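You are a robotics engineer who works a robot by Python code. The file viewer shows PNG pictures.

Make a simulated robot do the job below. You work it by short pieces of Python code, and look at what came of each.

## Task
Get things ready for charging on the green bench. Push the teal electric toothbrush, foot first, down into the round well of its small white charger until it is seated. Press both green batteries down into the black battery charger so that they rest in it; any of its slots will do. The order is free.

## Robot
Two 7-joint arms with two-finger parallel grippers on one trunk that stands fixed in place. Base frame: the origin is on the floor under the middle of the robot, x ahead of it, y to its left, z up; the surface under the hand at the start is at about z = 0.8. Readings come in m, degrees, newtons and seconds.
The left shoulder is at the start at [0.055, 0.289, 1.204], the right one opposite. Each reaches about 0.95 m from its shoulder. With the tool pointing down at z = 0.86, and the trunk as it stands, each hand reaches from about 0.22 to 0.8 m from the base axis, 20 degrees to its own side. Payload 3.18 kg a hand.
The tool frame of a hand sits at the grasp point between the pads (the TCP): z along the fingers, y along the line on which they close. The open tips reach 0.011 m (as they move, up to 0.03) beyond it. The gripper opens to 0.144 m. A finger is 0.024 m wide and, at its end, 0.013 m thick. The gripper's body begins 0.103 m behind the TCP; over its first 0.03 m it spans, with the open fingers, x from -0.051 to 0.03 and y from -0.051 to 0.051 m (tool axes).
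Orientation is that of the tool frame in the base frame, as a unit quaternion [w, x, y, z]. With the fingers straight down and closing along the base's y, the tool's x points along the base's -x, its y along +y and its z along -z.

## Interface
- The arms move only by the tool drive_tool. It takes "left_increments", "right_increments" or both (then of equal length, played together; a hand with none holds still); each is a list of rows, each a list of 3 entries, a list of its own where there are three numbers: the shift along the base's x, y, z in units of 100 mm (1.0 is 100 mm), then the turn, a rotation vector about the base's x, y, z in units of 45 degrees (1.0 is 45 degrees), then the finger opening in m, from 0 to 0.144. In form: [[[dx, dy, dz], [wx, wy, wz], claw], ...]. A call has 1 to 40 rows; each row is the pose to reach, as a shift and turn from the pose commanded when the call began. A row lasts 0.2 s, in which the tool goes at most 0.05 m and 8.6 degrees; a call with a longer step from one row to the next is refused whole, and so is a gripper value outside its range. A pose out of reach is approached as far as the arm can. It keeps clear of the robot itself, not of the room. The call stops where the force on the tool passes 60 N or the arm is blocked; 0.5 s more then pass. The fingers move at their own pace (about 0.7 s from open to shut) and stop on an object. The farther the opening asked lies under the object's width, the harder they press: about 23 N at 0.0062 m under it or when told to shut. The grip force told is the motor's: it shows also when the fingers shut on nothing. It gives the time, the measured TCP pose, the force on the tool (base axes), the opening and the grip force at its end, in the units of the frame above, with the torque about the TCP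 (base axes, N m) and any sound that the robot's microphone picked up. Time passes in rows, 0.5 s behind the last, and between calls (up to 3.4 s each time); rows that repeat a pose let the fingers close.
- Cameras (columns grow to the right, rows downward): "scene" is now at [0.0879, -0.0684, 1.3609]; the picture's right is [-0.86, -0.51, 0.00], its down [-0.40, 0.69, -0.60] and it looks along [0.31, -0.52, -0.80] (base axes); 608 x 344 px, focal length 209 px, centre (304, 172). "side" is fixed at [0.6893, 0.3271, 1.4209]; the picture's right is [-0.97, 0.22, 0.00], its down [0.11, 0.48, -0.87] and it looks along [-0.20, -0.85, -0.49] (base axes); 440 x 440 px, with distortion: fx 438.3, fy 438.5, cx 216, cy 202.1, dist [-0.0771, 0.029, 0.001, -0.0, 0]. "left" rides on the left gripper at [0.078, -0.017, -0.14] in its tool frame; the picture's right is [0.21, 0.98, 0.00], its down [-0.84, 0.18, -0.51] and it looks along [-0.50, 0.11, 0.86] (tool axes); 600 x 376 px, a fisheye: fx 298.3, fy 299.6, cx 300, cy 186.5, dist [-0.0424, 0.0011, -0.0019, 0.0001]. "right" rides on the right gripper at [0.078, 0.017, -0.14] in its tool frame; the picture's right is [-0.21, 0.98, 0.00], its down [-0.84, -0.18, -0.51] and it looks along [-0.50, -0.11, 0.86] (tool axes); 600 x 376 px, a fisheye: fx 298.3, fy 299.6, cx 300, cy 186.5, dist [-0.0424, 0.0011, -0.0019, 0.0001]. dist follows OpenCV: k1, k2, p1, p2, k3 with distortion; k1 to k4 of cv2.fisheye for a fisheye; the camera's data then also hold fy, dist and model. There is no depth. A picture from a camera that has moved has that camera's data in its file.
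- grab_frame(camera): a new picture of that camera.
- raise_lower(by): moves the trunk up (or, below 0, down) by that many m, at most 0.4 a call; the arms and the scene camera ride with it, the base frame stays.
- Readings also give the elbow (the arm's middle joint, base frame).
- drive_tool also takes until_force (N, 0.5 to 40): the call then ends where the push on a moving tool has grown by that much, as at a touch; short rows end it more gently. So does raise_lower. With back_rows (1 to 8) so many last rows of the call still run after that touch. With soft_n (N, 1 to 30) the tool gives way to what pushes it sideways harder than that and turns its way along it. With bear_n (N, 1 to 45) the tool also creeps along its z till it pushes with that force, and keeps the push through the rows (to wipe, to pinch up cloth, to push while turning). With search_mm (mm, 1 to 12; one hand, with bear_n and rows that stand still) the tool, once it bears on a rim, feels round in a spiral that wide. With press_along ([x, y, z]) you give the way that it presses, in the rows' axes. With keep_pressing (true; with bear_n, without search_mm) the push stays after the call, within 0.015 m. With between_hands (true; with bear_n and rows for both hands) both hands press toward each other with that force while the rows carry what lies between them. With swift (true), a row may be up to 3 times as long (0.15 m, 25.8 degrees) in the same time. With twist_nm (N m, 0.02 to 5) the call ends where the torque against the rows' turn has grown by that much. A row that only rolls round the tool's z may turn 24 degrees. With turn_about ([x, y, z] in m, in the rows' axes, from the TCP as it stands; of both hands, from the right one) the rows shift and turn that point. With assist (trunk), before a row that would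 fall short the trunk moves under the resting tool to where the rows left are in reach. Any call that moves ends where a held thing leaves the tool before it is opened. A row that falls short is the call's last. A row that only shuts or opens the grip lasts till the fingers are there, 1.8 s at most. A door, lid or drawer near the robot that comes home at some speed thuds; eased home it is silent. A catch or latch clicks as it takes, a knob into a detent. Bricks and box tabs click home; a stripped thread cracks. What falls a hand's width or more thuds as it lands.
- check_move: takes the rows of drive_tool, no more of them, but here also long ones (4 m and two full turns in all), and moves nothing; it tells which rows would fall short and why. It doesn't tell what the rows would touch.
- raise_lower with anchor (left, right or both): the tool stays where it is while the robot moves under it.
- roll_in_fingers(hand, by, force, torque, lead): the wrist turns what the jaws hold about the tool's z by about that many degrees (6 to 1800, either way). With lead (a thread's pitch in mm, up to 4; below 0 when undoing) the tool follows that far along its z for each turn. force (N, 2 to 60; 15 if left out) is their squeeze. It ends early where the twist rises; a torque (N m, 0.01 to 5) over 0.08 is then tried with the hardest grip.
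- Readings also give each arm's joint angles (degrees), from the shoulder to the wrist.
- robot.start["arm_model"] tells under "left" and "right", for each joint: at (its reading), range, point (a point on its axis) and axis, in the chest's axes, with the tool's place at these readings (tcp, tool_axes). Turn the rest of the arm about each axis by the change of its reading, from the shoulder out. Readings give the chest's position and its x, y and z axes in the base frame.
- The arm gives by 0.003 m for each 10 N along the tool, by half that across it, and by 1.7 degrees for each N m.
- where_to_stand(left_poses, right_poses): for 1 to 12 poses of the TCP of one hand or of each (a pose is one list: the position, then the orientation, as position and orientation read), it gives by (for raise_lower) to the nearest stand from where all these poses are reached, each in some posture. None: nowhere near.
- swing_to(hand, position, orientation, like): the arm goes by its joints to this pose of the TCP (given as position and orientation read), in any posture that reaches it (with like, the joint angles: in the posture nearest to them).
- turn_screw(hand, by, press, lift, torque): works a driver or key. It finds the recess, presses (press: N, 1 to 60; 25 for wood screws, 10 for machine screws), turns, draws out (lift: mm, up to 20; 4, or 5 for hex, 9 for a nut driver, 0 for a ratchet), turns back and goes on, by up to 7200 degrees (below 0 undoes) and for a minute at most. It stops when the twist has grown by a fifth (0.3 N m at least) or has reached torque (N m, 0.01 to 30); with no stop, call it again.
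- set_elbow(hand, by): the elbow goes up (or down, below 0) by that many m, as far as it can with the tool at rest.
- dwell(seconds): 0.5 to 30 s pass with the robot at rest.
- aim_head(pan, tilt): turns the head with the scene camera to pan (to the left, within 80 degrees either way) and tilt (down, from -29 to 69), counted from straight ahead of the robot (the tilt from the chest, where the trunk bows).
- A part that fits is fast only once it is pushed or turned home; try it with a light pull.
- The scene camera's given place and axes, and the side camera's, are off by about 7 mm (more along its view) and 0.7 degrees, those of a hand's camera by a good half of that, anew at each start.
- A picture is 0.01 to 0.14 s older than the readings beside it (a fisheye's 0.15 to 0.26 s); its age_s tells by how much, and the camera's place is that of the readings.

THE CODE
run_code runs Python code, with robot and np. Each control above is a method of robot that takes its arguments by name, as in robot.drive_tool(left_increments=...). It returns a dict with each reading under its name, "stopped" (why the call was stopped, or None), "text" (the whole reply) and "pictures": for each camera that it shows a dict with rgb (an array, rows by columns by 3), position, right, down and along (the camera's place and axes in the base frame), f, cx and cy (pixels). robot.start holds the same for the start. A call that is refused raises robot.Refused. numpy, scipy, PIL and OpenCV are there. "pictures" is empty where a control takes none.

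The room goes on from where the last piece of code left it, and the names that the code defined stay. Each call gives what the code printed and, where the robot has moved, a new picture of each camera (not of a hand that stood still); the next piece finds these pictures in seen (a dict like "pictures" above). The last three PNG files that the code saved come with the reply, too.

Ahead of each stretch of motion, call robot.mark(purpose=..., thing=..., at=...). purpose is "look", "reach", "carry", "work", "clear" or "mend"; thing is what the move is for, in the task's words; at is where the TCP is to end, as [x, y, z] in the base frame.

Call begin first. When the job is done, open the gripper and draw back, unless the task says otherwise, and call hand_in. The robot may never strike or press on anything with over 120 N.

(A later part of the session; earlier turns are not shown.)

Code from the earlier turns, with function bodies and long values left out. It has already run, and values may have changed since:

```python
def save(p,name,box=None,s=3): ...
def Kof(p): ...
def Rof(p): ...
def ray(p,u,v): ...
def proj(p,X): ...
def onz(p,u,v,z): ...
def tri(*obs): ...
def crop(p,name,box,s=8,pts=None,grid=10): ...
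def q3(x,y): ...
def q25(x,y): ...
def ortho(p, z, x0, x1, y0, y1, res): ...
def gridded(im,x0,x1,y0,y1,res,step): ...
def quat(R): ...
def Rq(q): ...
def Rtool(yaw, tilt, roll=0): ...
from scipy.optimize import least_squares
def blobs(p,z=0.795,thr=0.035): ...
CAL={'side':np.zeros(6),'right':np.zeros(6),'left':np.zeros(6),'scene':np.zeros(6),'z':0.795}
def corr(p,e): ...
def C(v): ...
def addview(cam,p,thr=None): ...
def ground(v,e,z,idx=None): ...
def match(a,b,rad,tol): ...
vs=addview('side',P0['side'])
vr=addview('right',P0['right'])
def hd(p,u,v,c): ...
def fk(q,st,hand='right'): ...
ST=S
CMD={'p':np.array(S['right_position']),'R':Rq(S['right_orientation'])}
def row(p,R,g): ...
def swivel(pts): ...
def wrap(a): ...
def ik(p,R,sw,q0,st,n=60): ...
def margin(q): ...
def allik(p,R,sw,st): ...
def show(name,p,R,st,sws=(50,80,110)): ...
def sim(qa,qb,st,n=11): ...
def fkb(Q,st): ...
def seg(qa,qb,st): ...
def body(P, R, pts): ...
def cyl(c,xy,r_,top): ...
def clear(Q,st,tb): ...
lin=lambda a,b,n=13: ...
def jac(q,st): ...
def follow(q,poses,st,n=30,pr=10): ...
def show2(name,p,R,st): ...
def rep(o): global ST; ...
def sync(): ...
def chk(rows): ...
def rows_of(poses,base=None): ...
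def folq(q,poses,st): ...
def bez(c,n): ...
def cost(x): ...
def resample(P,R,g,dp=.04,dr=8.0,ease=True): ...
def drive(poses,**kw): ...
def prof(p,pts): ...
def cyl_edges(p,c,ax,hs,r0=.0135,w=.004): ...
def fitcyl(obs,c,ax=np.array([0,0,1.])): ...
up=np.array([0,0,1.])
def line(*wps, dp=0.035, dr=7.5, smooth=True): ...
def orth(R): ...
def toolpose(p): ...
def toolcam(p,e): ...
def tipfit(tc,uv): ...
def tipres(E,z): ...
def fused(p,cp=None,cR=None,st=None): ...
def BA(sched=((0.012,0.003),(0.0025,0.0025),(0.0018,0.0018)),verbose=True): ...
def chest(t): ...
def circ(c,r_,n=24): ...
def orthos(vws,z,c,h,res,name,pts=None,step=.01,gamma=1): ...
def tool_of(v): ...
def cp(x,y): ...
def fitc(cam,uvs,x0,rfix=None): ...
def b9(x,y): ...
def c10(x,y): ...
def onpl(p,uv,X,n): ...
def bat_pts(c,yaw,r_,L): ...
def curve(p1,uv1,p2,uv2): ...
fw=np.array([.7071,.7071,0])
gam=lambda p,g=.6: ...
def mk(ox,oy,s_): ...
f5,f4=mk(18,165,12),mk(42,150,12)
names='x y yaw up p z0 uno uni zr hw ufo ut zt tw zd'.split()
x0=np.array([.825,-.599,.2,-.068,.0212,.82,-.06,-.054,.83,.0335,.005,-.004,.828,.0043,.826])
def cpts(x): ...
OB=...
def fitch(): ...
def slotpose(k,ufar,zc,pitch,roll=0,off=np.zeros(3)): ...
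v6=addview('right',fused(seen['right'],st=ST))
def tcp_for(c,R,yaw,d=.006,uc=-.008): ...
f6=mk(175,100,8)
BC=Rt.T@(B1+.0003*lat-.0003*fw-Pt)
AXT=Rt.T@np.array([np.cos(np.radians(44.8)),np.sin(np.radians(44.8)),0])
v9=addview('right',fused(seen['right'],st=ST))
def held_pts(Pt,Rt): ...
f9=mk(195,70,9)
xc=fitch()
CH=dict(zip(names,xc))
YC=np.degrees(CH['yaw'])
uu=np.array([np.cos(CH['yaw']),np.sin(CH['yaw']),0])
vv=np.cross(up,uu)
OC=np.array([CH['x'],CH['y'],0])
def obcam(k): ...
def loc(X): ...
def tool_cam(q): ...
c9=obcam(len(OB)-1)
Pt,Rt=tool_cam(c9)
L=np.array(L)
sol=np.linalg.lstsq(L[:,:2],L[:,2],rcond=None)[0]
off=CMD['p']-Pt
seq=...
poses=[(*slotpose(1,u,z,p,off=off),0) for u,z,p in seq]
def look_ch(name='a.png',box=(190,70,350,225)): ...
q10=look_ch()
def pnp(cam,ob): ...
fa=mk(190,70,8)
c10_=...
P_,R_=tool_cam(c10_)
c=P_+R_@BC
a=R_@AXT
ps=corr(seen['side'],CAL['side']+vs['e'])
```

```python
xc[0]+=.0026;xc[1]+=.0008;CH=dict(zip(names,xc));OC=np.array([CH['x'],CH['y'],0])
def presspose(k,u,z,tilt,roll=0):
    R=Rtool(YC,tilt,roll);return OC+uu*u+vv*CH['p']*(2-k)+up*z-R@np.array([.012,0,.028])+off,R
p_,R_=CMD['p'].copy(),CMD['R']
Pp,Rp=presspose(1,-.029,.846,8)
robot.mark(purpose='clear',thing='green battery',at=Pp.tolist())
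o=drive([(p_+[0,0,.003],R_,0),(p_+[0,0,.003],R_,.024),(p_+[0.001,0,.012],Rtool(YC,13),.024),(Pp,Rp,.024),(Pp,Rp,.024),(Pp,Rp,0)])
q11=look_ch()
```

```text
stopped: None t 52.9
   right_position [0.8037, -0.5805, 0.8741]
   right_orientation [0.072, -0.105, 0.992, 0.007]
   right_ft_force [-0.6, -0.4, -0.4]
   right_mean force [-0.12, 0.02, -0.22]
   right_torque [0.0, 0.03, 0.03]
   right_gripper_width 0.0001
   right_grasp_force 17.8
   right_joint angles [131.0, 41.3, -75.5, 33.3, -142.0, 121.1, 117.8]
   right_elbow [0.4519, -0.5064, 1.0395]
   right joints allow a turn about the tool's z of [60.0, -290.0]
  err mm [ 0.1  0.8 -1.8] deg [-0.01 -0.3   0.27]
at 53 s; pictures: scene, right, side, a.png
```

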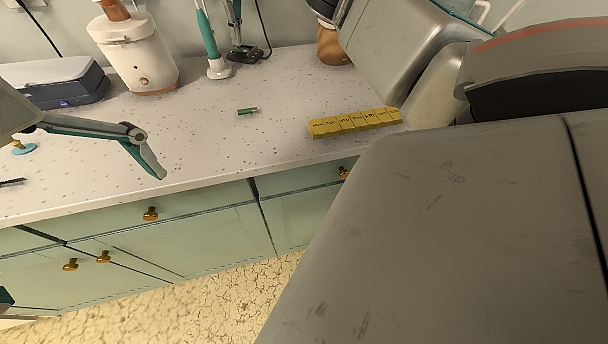

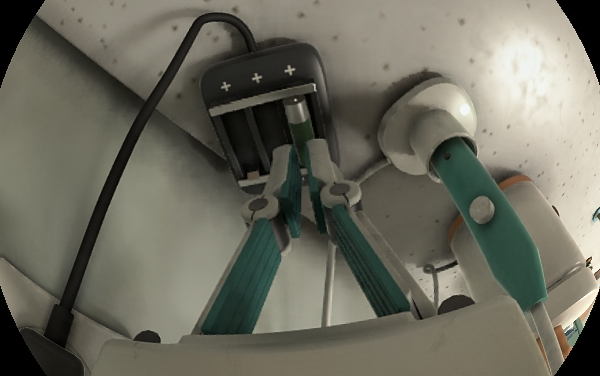

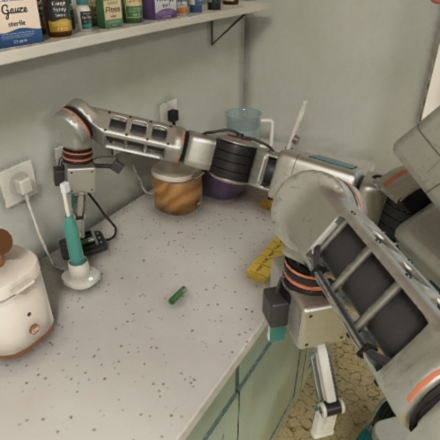

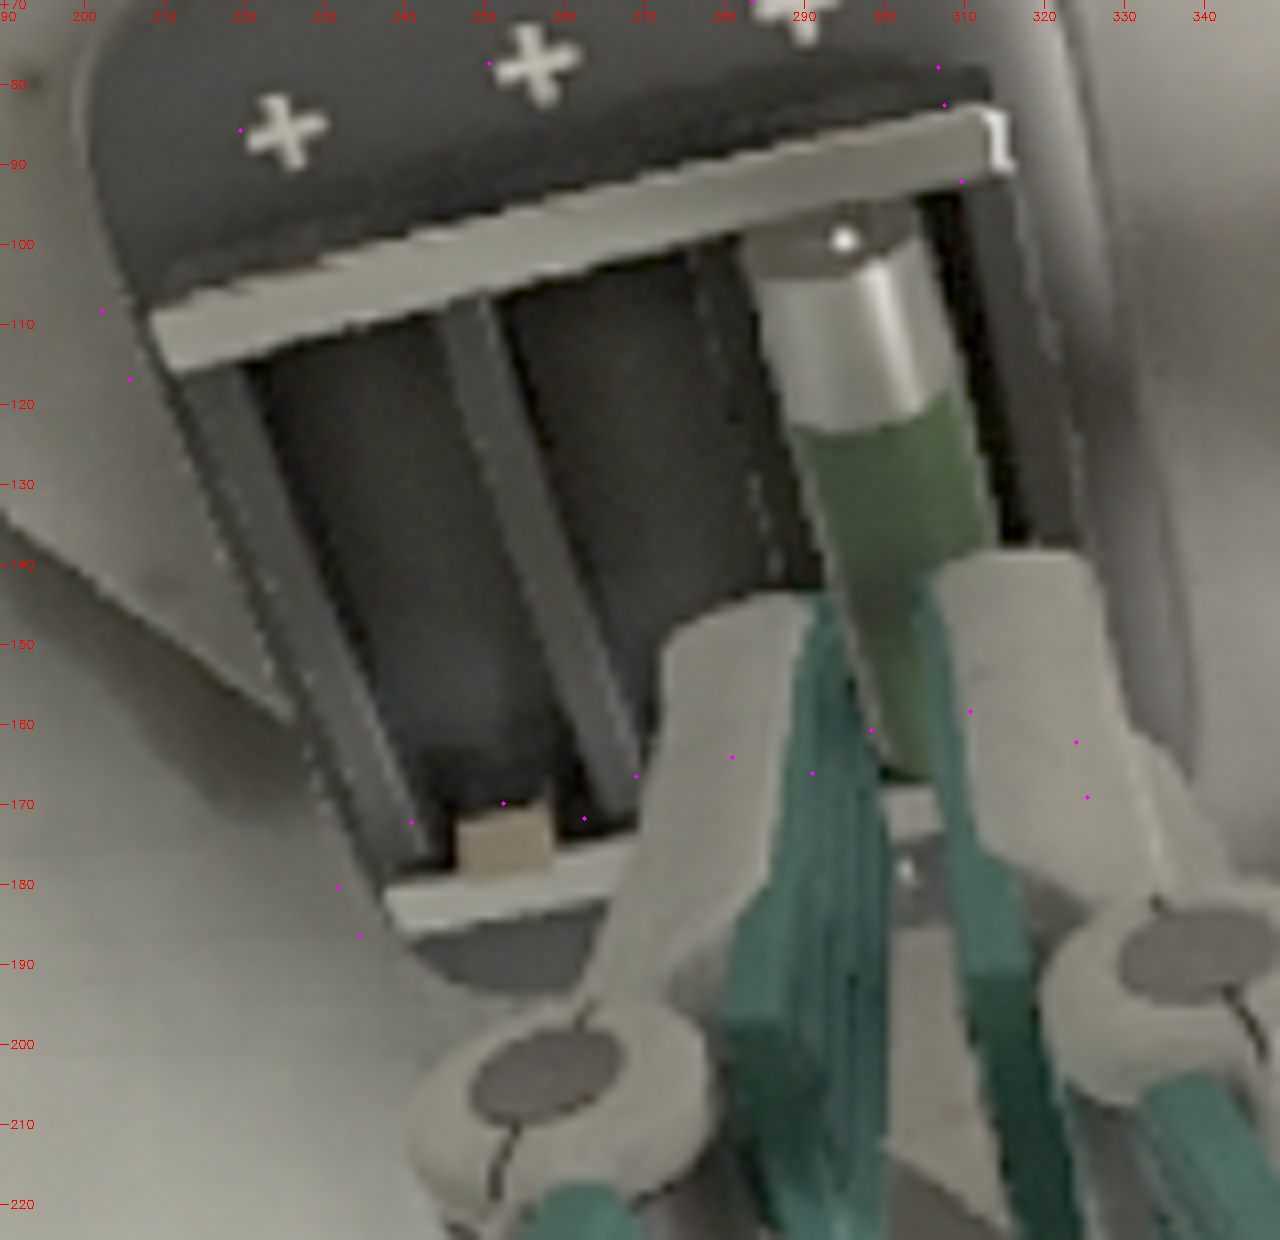

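```python
c11=pnp(q11,{k:fa(*a) for k,a in {'p3':(286,133),'p2':(537,63),'nol':(997,101),'nil':(1016,176),'nor':(148,315),'nir':(172,376),'nb':(987,65),'fir':(381,884),'for':(406,936),'t3l':(549,802),'t3r':(453,821)}.items()})
def upd_ch(cworld,cch):
    # move the charger model so that the world camera sees it where it is
    global CH,OC,YC,uu,vv
    R=Rof(cworld)@Rof(cch).T;mid=OC-.027*uu+up*.828
    m2=cworld['position']+R@(mid-cch['position']);dy=np.arctan2(R[1,0],R[0,0]);print('charger moved',(m2-mid)*1000,np.degrees(dy))
    xc[2]+=dy;uu=np.array([np.cos(xc[2]),np.sin(xc[2]),0]);vv=np.cross(up,uu);xc[:2]=(m2+.027*uu)[:2]
    CH=dict(zip(names,xc));OC=np.array([CH['x'],CH['y'],0]);YC=np.degrees(CH['yaw'])
def seat_pts(k,un,zn,zf,dv=0):
    n=OC+uu*un+vv*(CH['p']*(2-k)+dv)+up*zn;a=uu*np.sqrt(1-((zf-zn)/.049)**2)+up*(zf-zn)/.049;w=np.cross(a,vv);t=np.linspace(0,np.pi,13)
    ring=.007*(np.cos(t)[:,None]*vv+np.sin(t)[:,None]*w);return np.r_[n+ring,n+.049*a+ring,[n-.0013*a]]
crop(gam(q11,.6),'a.png',(265,75,335,190),11,pts=proj(c11,np.r_[seat_pts(1,-.0526,.828,.828),list(cpts(xc).values())]))
crop(gam(q11,.6),'b.png',(265,75,335,190),11,pts=proj(c11,seat_pts(1,-.052,.833,.828)))
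ps=corr(seen['side'],CAL['side']+vs['e'])
upd_ch(q11,c11)
crop(gam(ps,.6),'c.png',(55,205,115,262),16,pts=proj(ps,np.r_[seat_pts(1,-.0526,.828,.828),list(cpts(xc).values())]))
```

```text
rms 0.7748252988501245
charger moved [-0.0768  4.0282  0.0994] 0.25746133833096024
at 53 s; pictures: a.png, b.png, c.png
```

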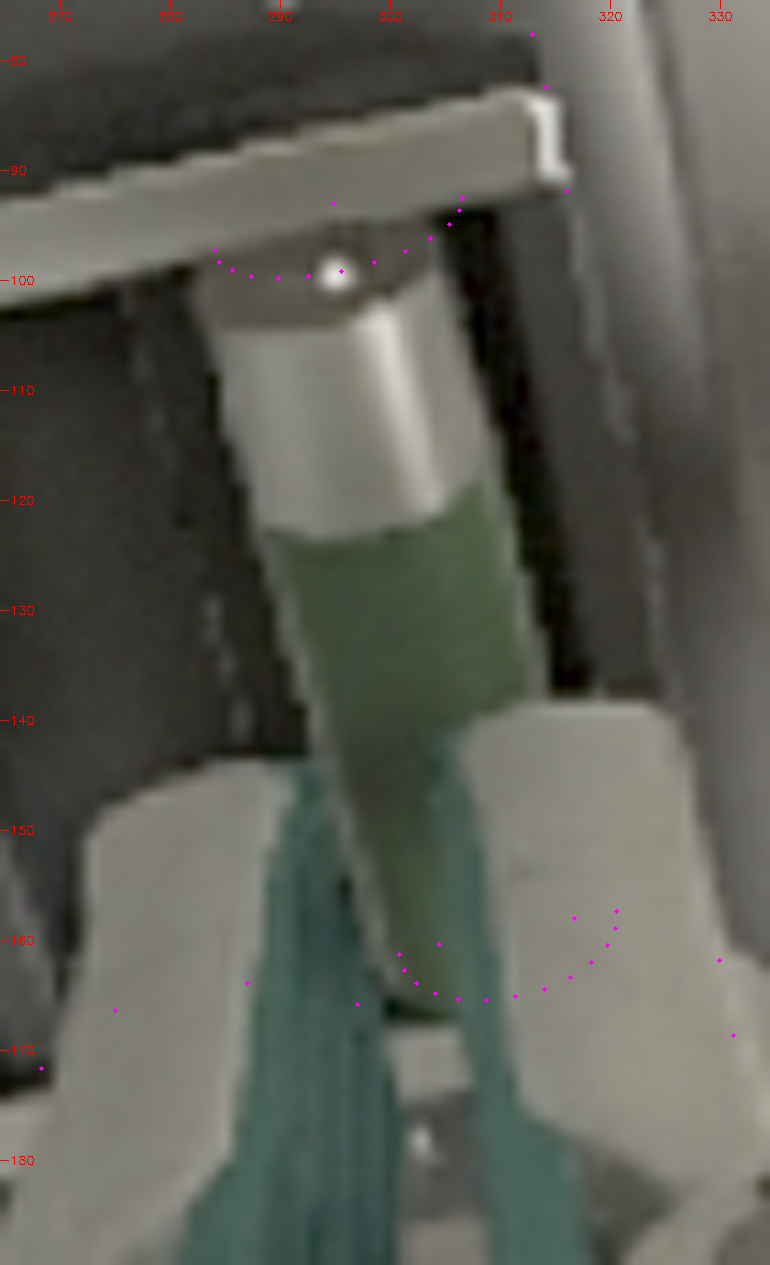

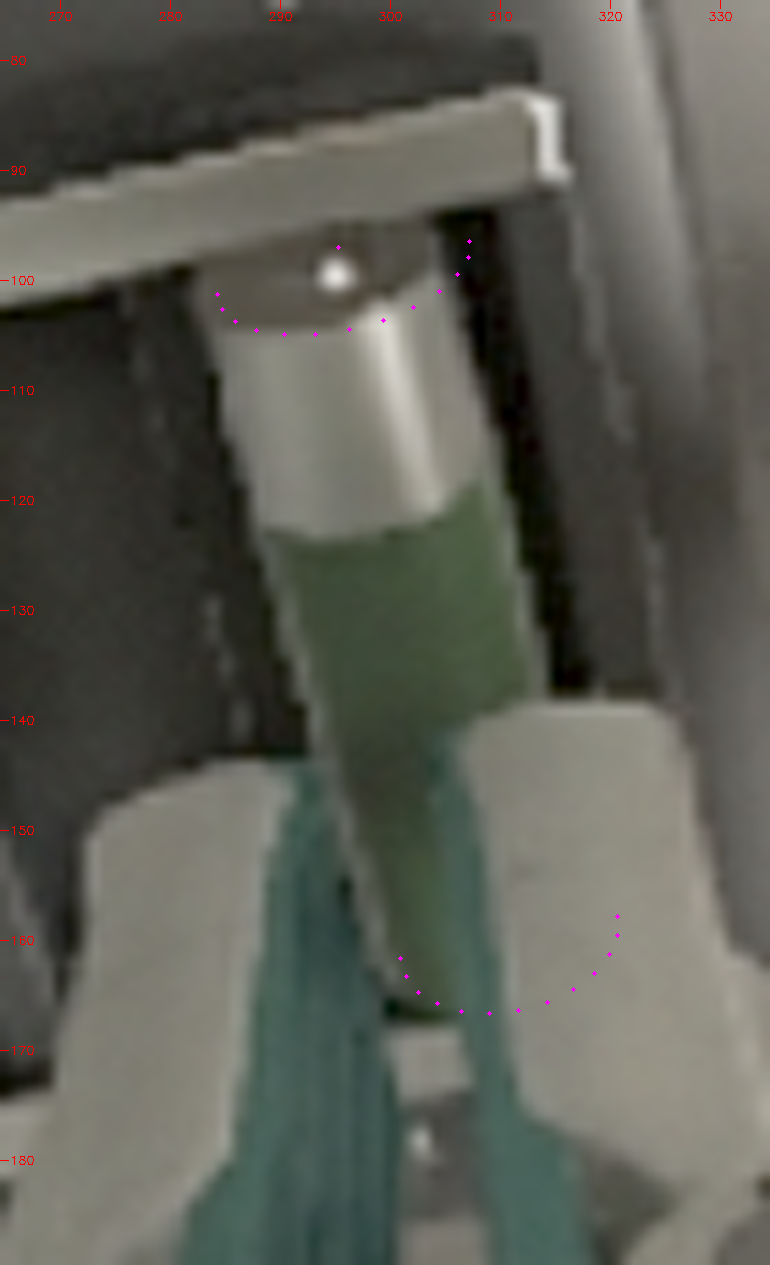

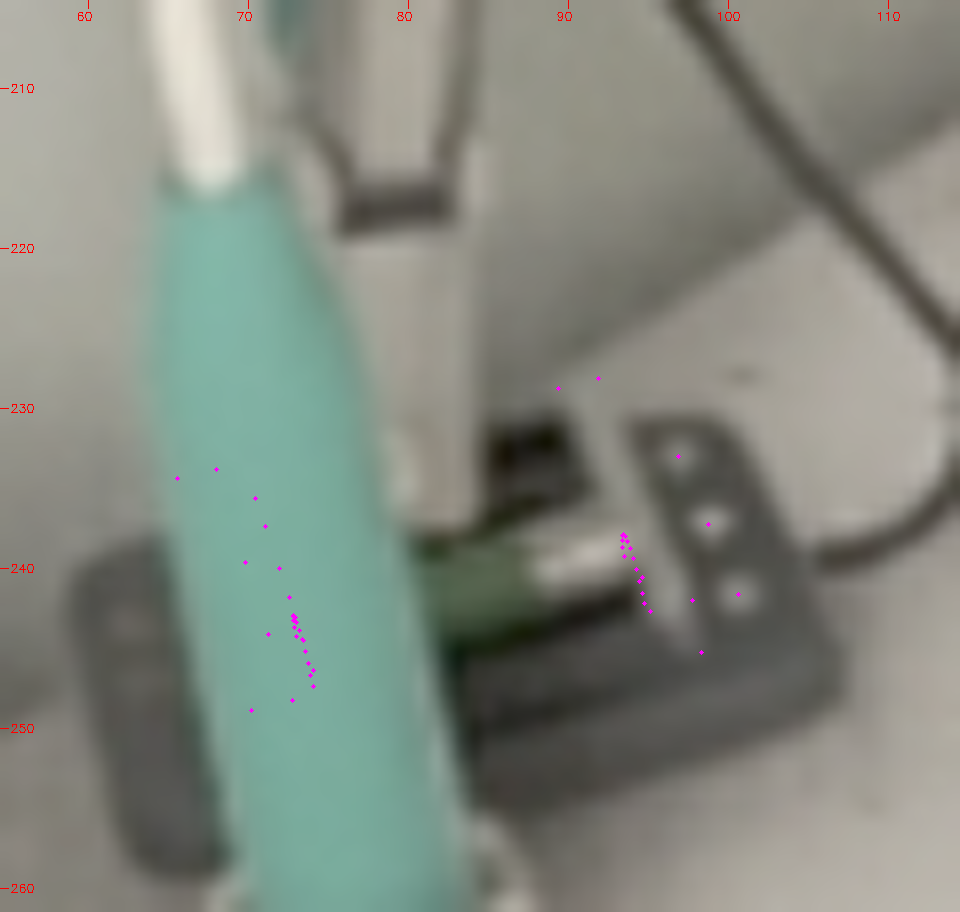

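```python
off=np.array([.0003,-.0012,.0012])
poses=[(*presspose(1,u,z,t),0) for u,z,t in [(-.035,.845,9),(-.040,.843,10)]+[(-.040,z,10) for z in np.arange(.840,.8215,-.003)]]
robot.mark(purpose='work',thing='green battery',at=presspose(1,-.04,.835,10)[0].tolist())
o=drive(poses,until_force=20)
print('corner',loc(np.array(o['right_position'])+Rq(o['right_orientation'])@[.012,0,.028]))
q12=look_ch()
```

```text
stopped: stopped in row 9 (right hand): the force on the tool changed by as much as was asked; the commanded pose now lies on the row's line, as far along as the tool got t 55.5
   right_position [0.7915, -0.5795, 0.8656]
   right_orientation [0.088, -0.104, 0.991, 0.008]
   right_ft_force [-1.7, 1.0, 5.4]
   right_torque [0.0, 0.07, 0.0]
   right_gripper_width 0.0001
   right_grasp_force 16.8
   right_joint angles [128.0, 47.6, -72.8, 45.3, -140.8, 120.0, 123.9]
   right_elbow [0.4248, -0.5374, 1.0245]
   right joints allow a turn about the tool's z of [50.0, -300.0]
   stopped in row 9 (right hand) the force on the tool changed by as much as was asked; the commanded pose now lies on the row's line, as far along as the tool got
  err mm [-0.1  1.1 12.7] deg [-0.11 -0.16 -0.1 ]
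corner [-39.8  20.8 835.9]
at 56 s; pictures: scene, right, side, a.png
```

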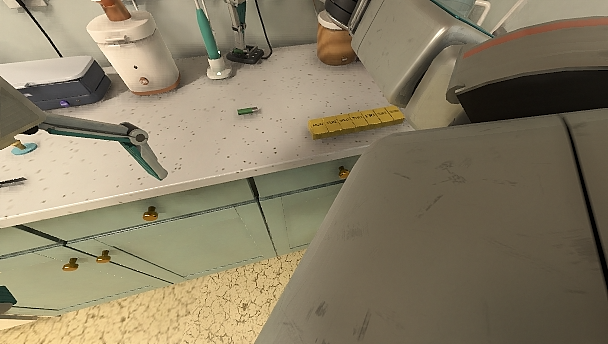

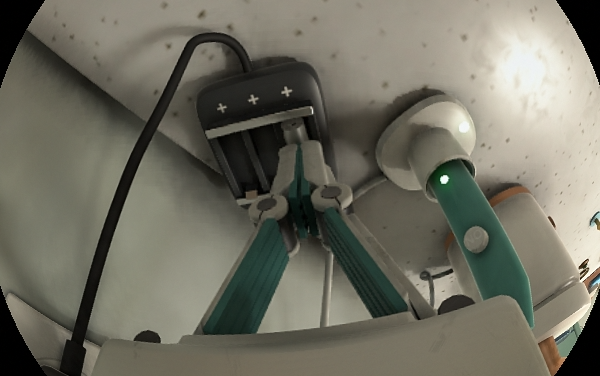

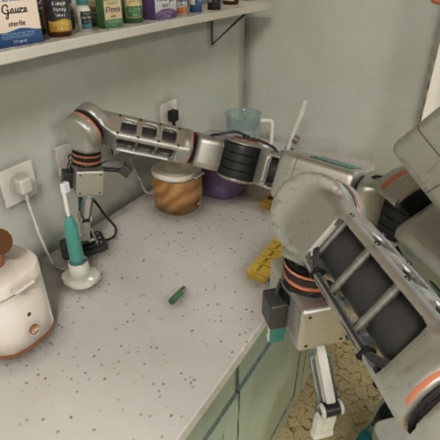

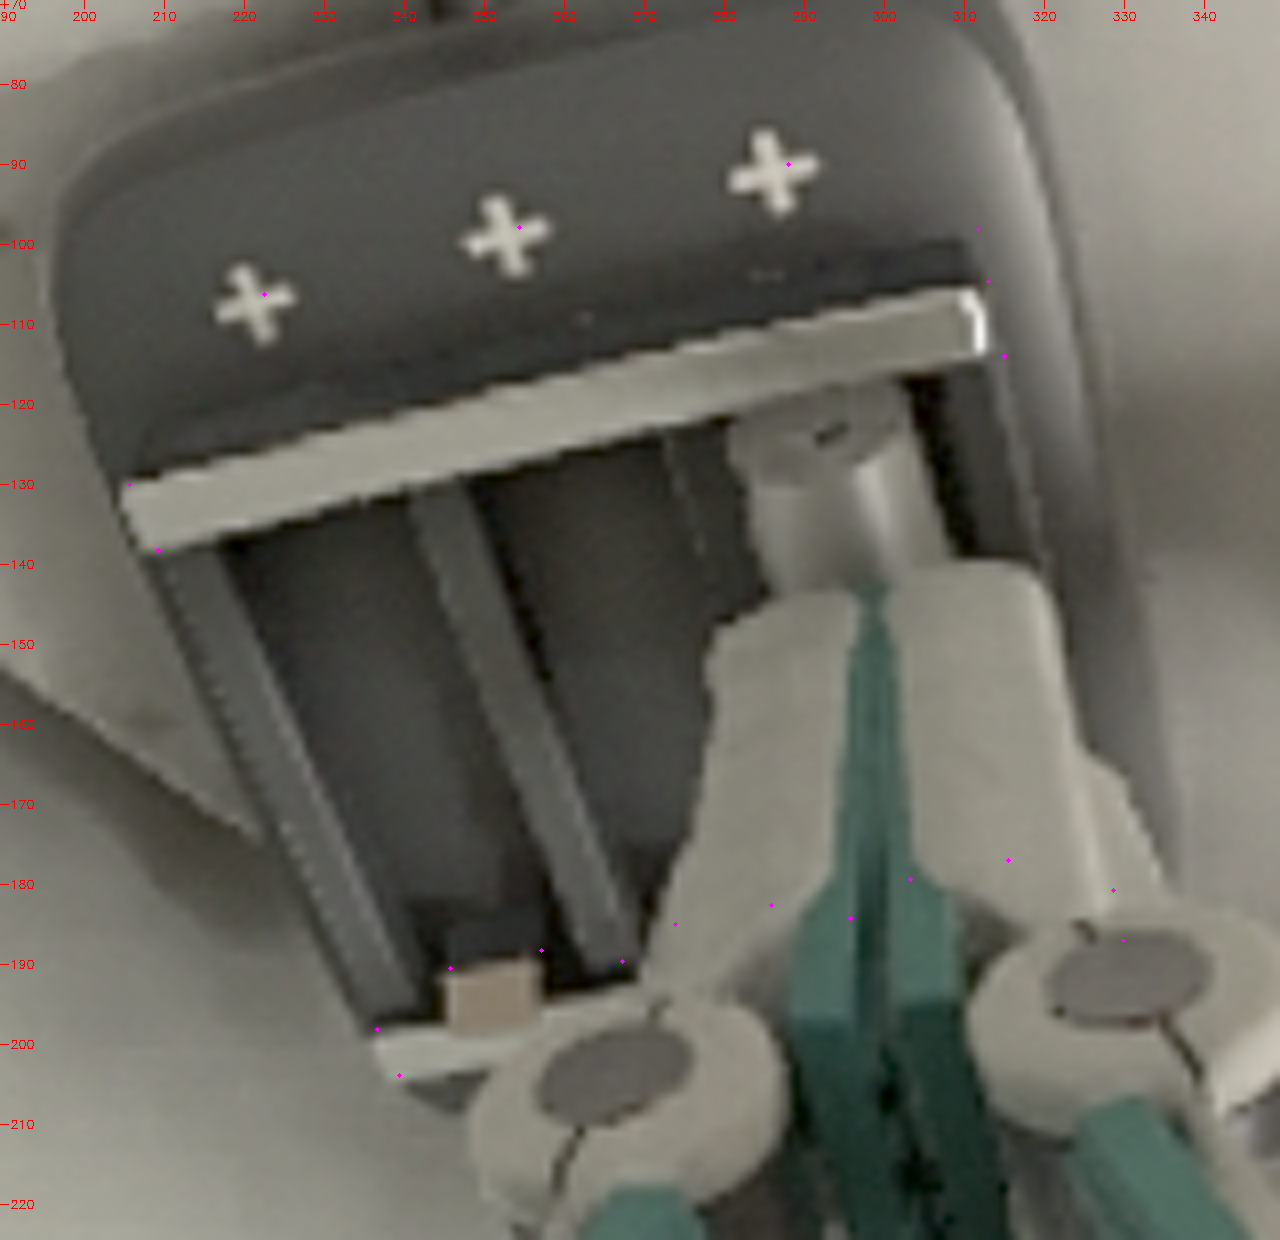

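```python
c12=pnp(q12,{k:fa(*a) for k,a in {'p3':(255,304),'p2':(505,237),'p1':(774,173),'nol':(973,285),'nil':(990,360),'nor':(118,487),'nir':(142,555),'nb':(962,238),'fir':(368,1036),'for':(392,1085),'t3l':(538,955),'t3r':(443,974),'d2':(613,972)}.items()})
upd_ch(q12,c12)
ps=corr(seen['side'],CAL['side']+vs['e'])
crop(gam(ps,.6),'a.png',(55,215,115,262),20)
crop(gam(seen['scene'],.6),'b.png',(220,35,270,70),24)
crop(gam(q12,.6),'c.png',(265,105,325,155),20)
```

```text
rms 0.8083586250625747
charger moved [ 0.5846 -0.9266  0.1266] 0.24522104745652668
at 56 s; pictures: a.png, b.png, c.png
```

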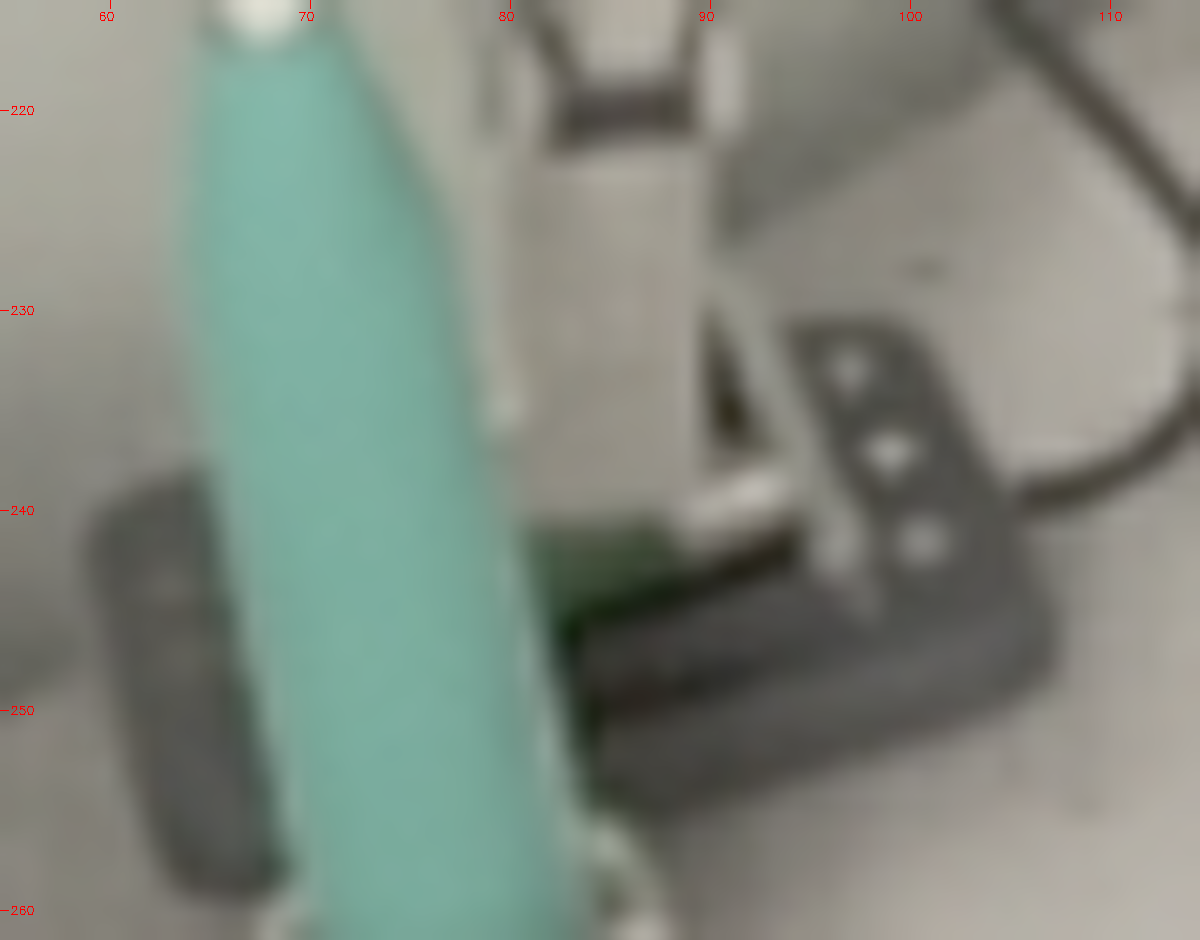

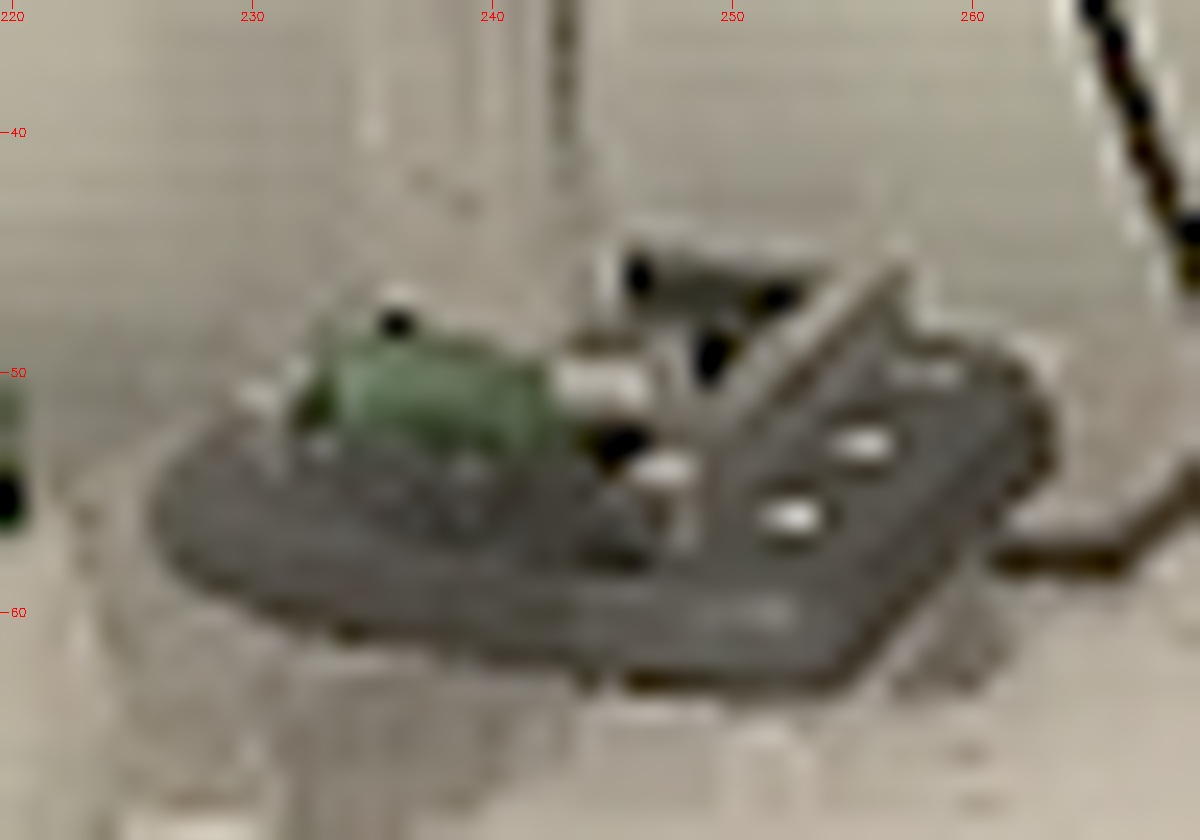

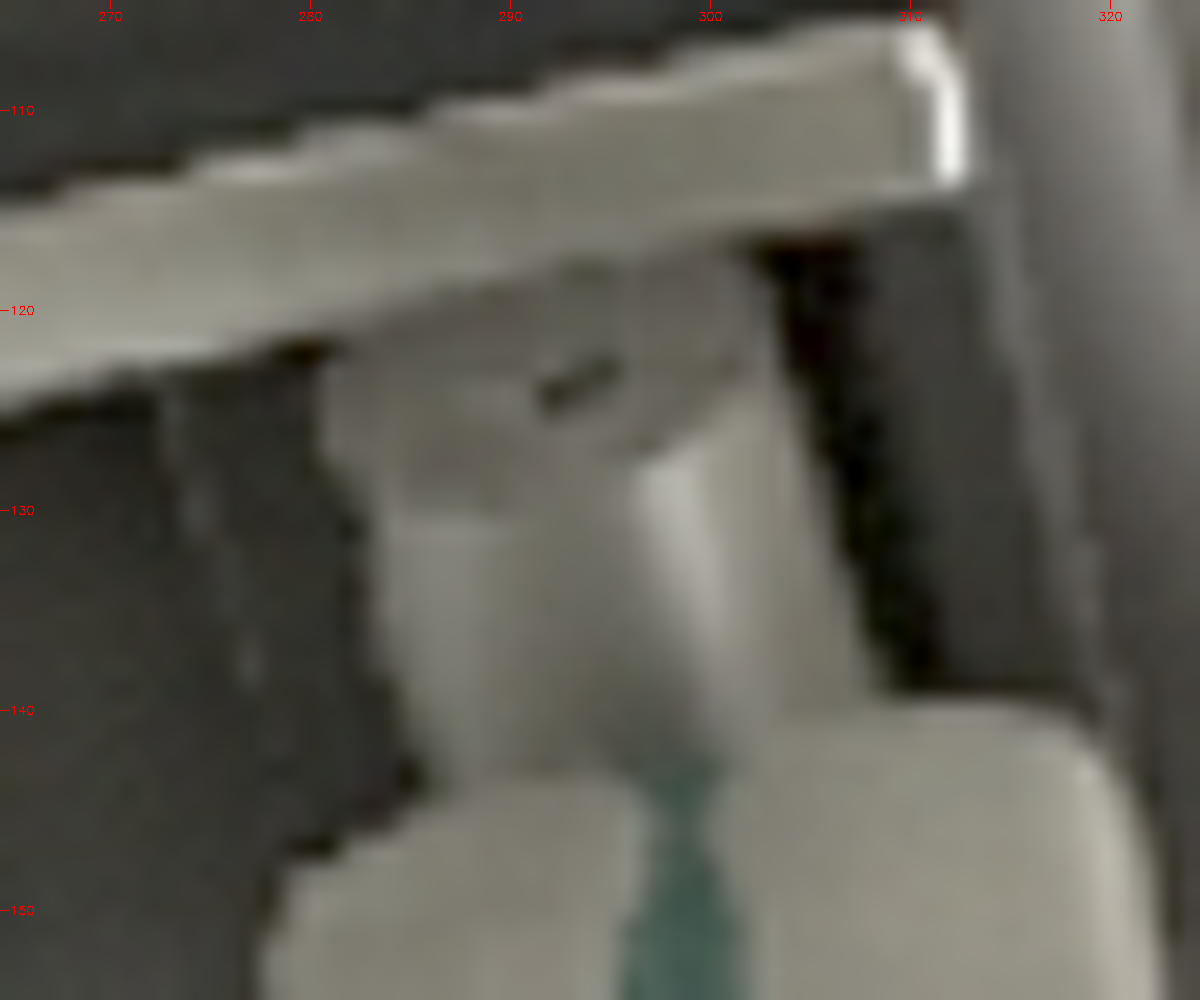

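```python
p_,R_=CMD['p'].copy(),CMD['R']
robot.mark(purpose='work',thing='green battery',at=(p_+.002*uu-.004*up).tolist())
poses=[(p_+uu*a-up*d,R_,0) for a,d in [(0,.005),(.001,.009),(.0025,.009),(.004,.009),(.0055,.009),(.007,.009),(.007,.009)]]
o=drive(poses);CMD['p']=poses[-1][0];CMD['R']=R_
print('corner',loc(np.array(o['right_position'])+Rq(o['right_orientation'])@[.012,0,.028]))
q13=look_ch()
```

```text
stopped: None t 57.0
   right_position [0.795, -0.5802, 0.8608]
   right_orientation [0.085, -0.105, 0.991, 0.008]
   right_ft_force [-4.0, -0.7, 12.9]
   right_torque [-0.07, 0.2, -0.02]
   right_gripper_width 0.0001
   right_grasp_force 16.2
   right_joint angles [127.5, 46.4, -72.8, 43.0, -140.7, 119.0, 123.4]
   right_elbow [0.4317, -0.5321, 1.0204]
   right joints allow a turn about the tool's z of [50.0, -300.0]
  err mm [-3.3 -2.2  4.2] deg [-0.05  0.34  0.12]
corner [-37.   20.5 831.2]
at 58 s; pictures: scene, right, side, a.png
```

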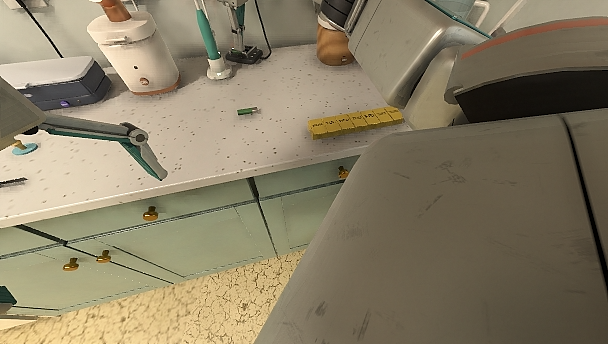

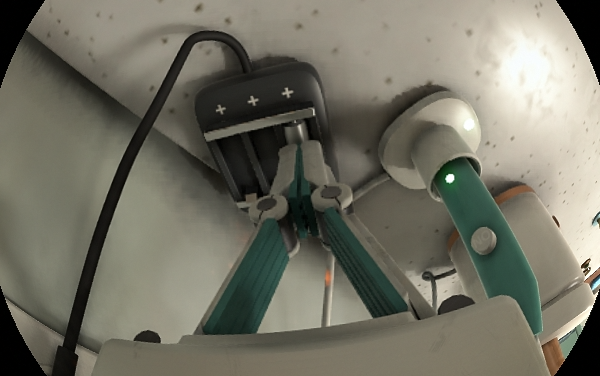

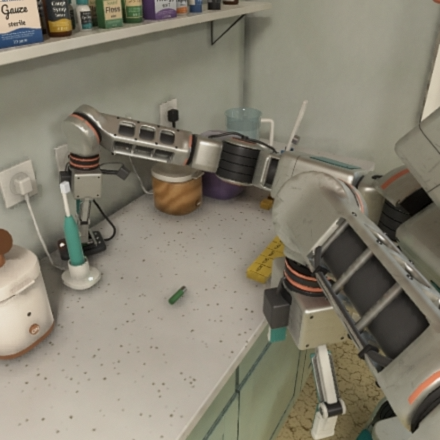

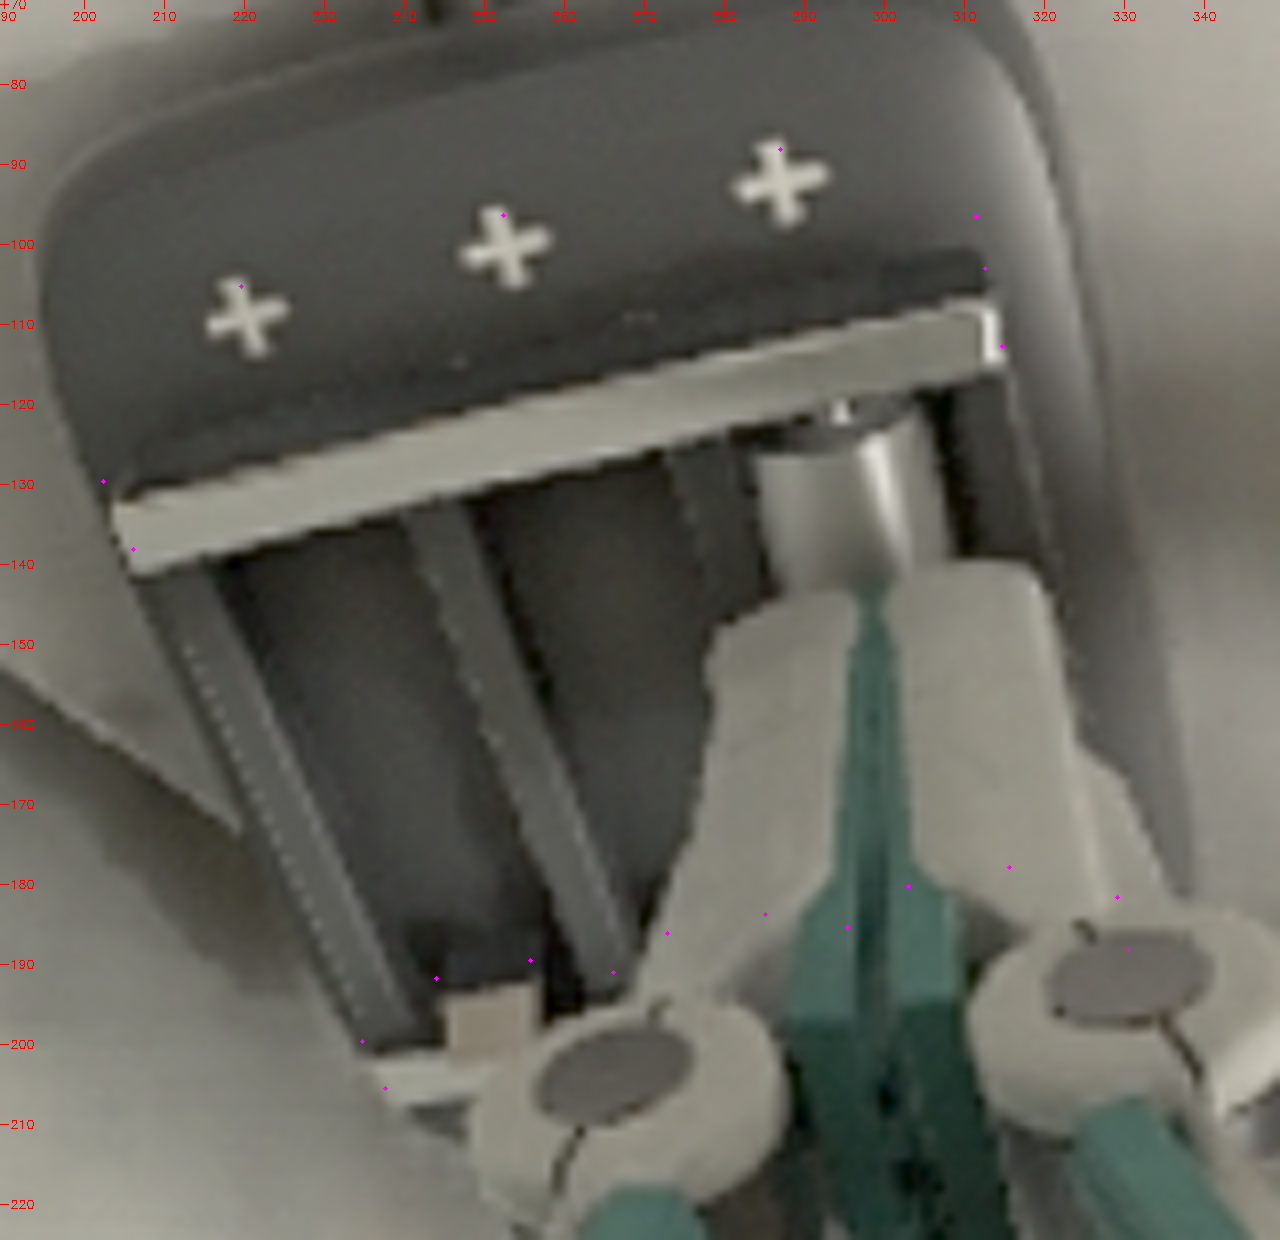

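```python
c13=pnp(q13,{k:fa(*a) for k,a in {'p3':(247,318),'p2':(505,247),'p1':(781,183),'nol':(987,296),'nil':(1004,372),'nor':(107,505),'nir':(135,577),'nb':(978,246),'fir':(366,1060),'for':(390,1110),'t3l':(538,979),'t3r':(441,998)}.items()})
upd_ch(q13,c13)
crop(gam(q11,.6),'a.png',(0,250,130,376),8);crop(gam(C(v9),.6),'b.png',(0,250,130,376),8)
print(tri((C(v6),116.8,328),(C(vs),77.8,173),(C(vr),264.3,318)))
CAB=curve(C(vs),[q3(*a) for a in [(240,545),(252,565),(265,580),(282,600),(300,620),(335,660),(352,690)]],C(v6),[(116.8,326),(122,296),(130,260),(140,222),(153,180),(165,145),(177,108),(185,99)])
```

```text
rms 0.7474782515289194
charger moved [2.3247 0.1324 0.137 ] 0.06865056283234373
(array([ 0.7923, -0.6793,  0.9659]), [0.4, 0.2, 0.5])
[ 0.7914 -0.6788  0.9435] [0.1, 0.1] from wall 0.012
[ 0.7842 -0.6747  0.9261] [0.0, 0.0] from wall 0.020
[ 0.7754 -0.67    0.9133] [0.2, 0.2] from wall 0.029
[ 0.764  -0.6641  0.8962] [0.0, 0.0] from wall 0.042
[ 0.7517 -0.6576  0.879 ] [0.0, 0.0] from wall 0.055
[ 0.7276 -0.647   0.8428] [0.1, 0.1] from wall 0.079
[ 0.7185 -0.6409  0.8165] [2.1, 2.1] from wall 0.090
at 58 s; pictures: a.png, b.png
```

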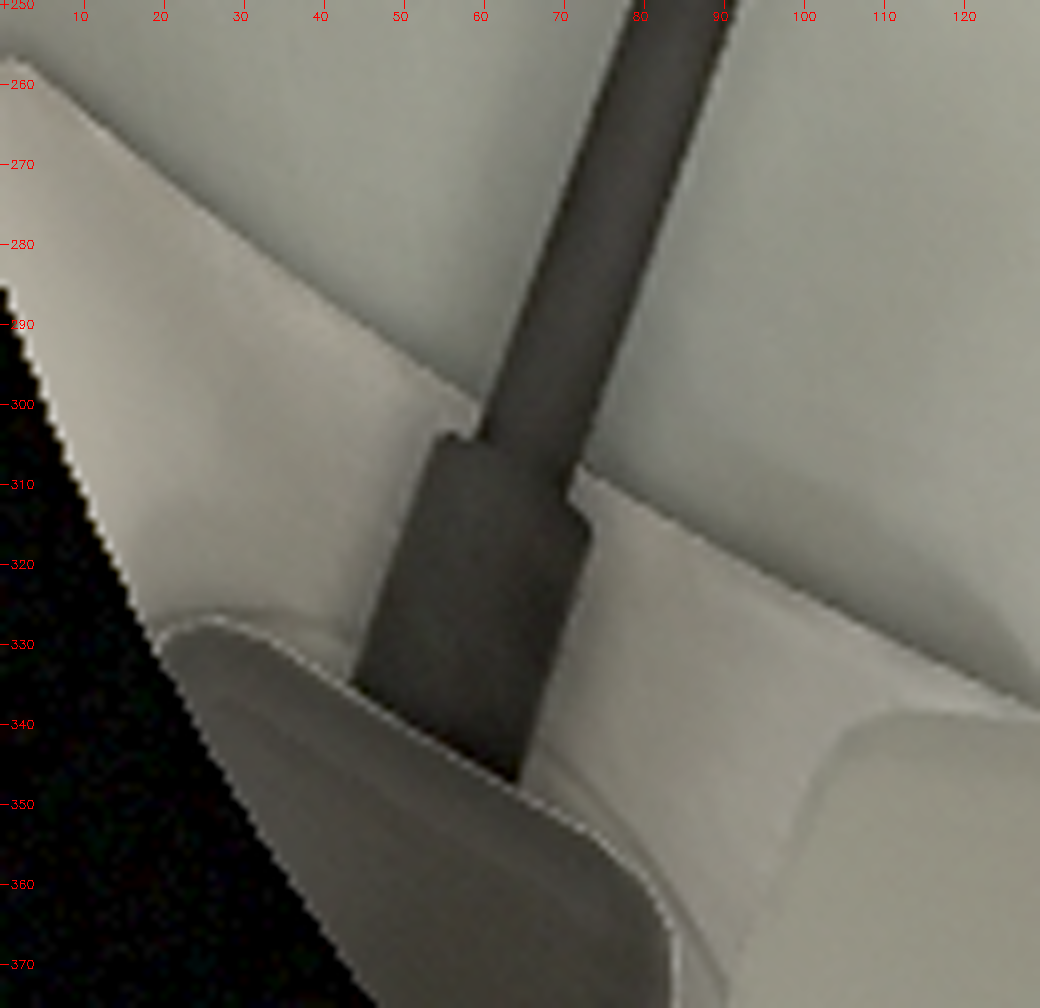

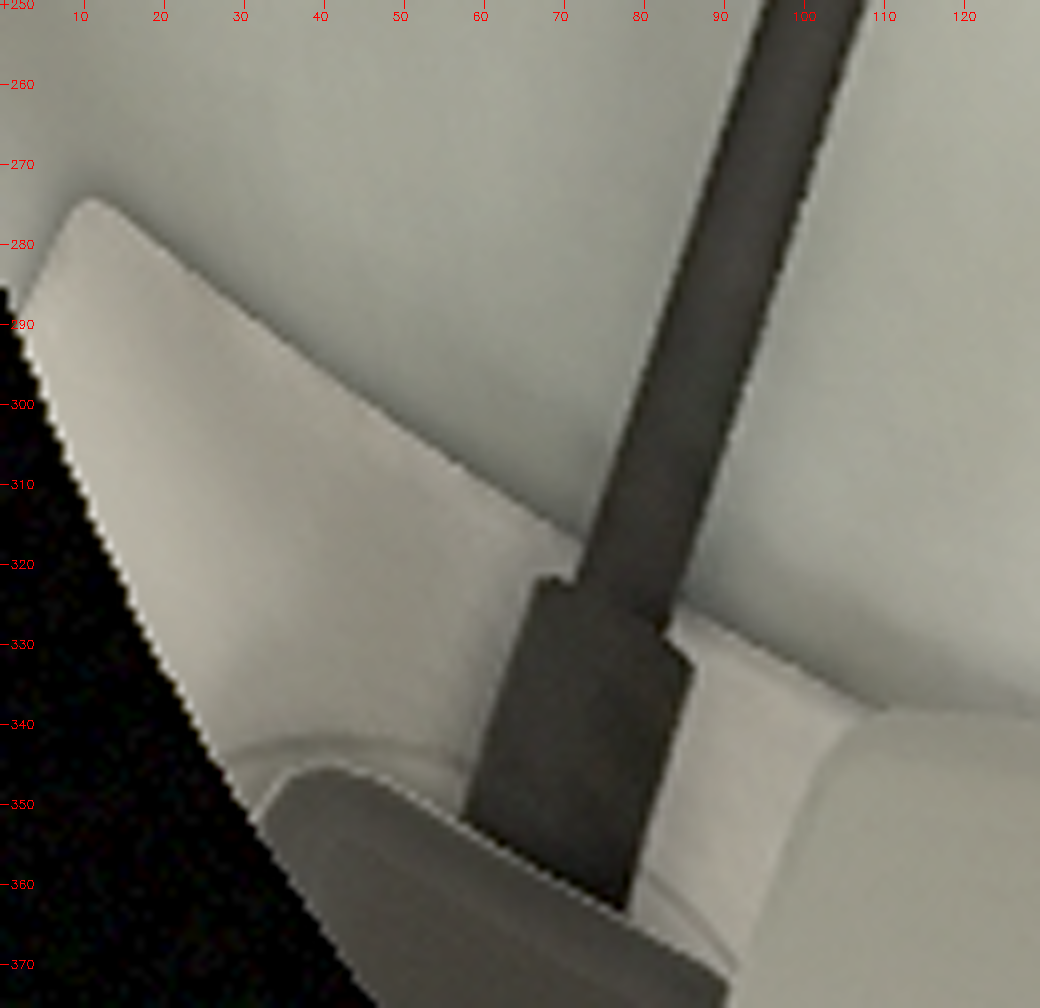

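```python
wn=np.array([.7071,-.7071,0])
PLUG=np.array([np.array([.7923,-.6793,z])+a*fw+b*wn for a in np.linspace(-.016,.016,7) for b in(-.012,0,.012) for z in(.979,.997,1.015)])
CABP=np.concatenate([lin(a,b,5) for a,b in zip(np.r_[[[.7923,-.6793,.98]],CAB[:-1]],CAB)])
WALL=np.array([np.array([.7923,-.6793,z])+a*fw+.012*wn for a in np.arange(-.1,.14,.01) for z in np.arange(.83,1.2,.01)])
BRUSH=np.concatenate([circ([.8055,-.4808,z],.016,12) for z in np.arange(.85,1.05,.01)])
BOX=[((-.03,-.049,-.168),(.03,.049,-.103)),((-.051,-.016,-.152),(-.03,.016,-.103)),((-.04,-.04,-.21),(.04,.04,-.168)),((-.013,-.027,-.02),(.013,.027,.029)),((-.016,-.038,-.05),(.016,.038,-.02)),((-.014,-.045,-.103),(.014,.045,-.05)),((.03,0,-.16),(.095,.035,-.12))]
def gap(P,R,X):
    T=(X-P)@R
    d=min(np.linalg.norm(np.maximum(0,np.maximum(np.array(lo)-T,T-np.array(hi))),axis=1).min() for lo,hi in BOX)
    return min(d,np.linalg.norm(T-[0,0,-.25],axis=1).min()-.056)
def gaps(P,R): return [int(round(gap(P,R,X)*1000)) for X in(PLUG,CABP,WALL,BRUSH)]
print('now',gaps(np.array(ST['right_position']),Rq(ST['right_orientation'])))
for t in (14,18,22,26,30):
    print(t,[(ro,gaps(*presspose(3,-.035,.827,t,ro)),gaps(*presspose(3,-.016,.848,t,ro))) for ro in (0,-5,-9,-13)])
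```

```text
now [29, 40, 33, 34]
14 [(0, [0, 2, 3, 77], [0, 4, 0, 73]), (-5, [0, 10, 10, 65], [0, 15, 0, 59]), (-9, [9, 15, 11, 55], [6, 24, 1, 46]), (-13, [18, 20, 11, 45], [16, 32, 1, 35])]
18 [(0, [0, 0, 5, 80], [0, 4, 0, 74]), (-5, [0, 6, 11, 69], [0, 15, 2, 63]), (-9, [9, 11, 11, 61], [7, 24, 1, 53]), (-13, [18, 16, 12, 53], [16, 29, 2, 42])]
22 [(0, [0, 0, 10, 84], [0, 4, 2, 77]), (-5, [0, 3, 11, 74], [0, 15, 2, 65]), (-9, [9, 8, 12, 66], [7, 20, 2, 57]), (-13, [18, 13, 13, 58], [16, 25, 4, 49])]
26 [(0, [0, 0, 10, 88], [0, 4, 3, 80]), (-5, [4, 0, 11, 78], [0, 11, 3, 69]), (-9, [12, 5, 12, 71], [8, 17, 4, 62]), (-13, [19, 9, 14, 64], [17, 22, 5, 54])]
30 [(0, [2, 0, 11, 90], [0, 2, 3, 82]), (-5, [10, 0, 12, 84], [1, 9, 4, 74]), (-9, [17, 2, 13, 77], [8, 13, 5, 66]), (-13, [24, 6, 14, 71], [18, 18, 5, 59])]
at 58 s; pictures: none, as the robot has not moved
```

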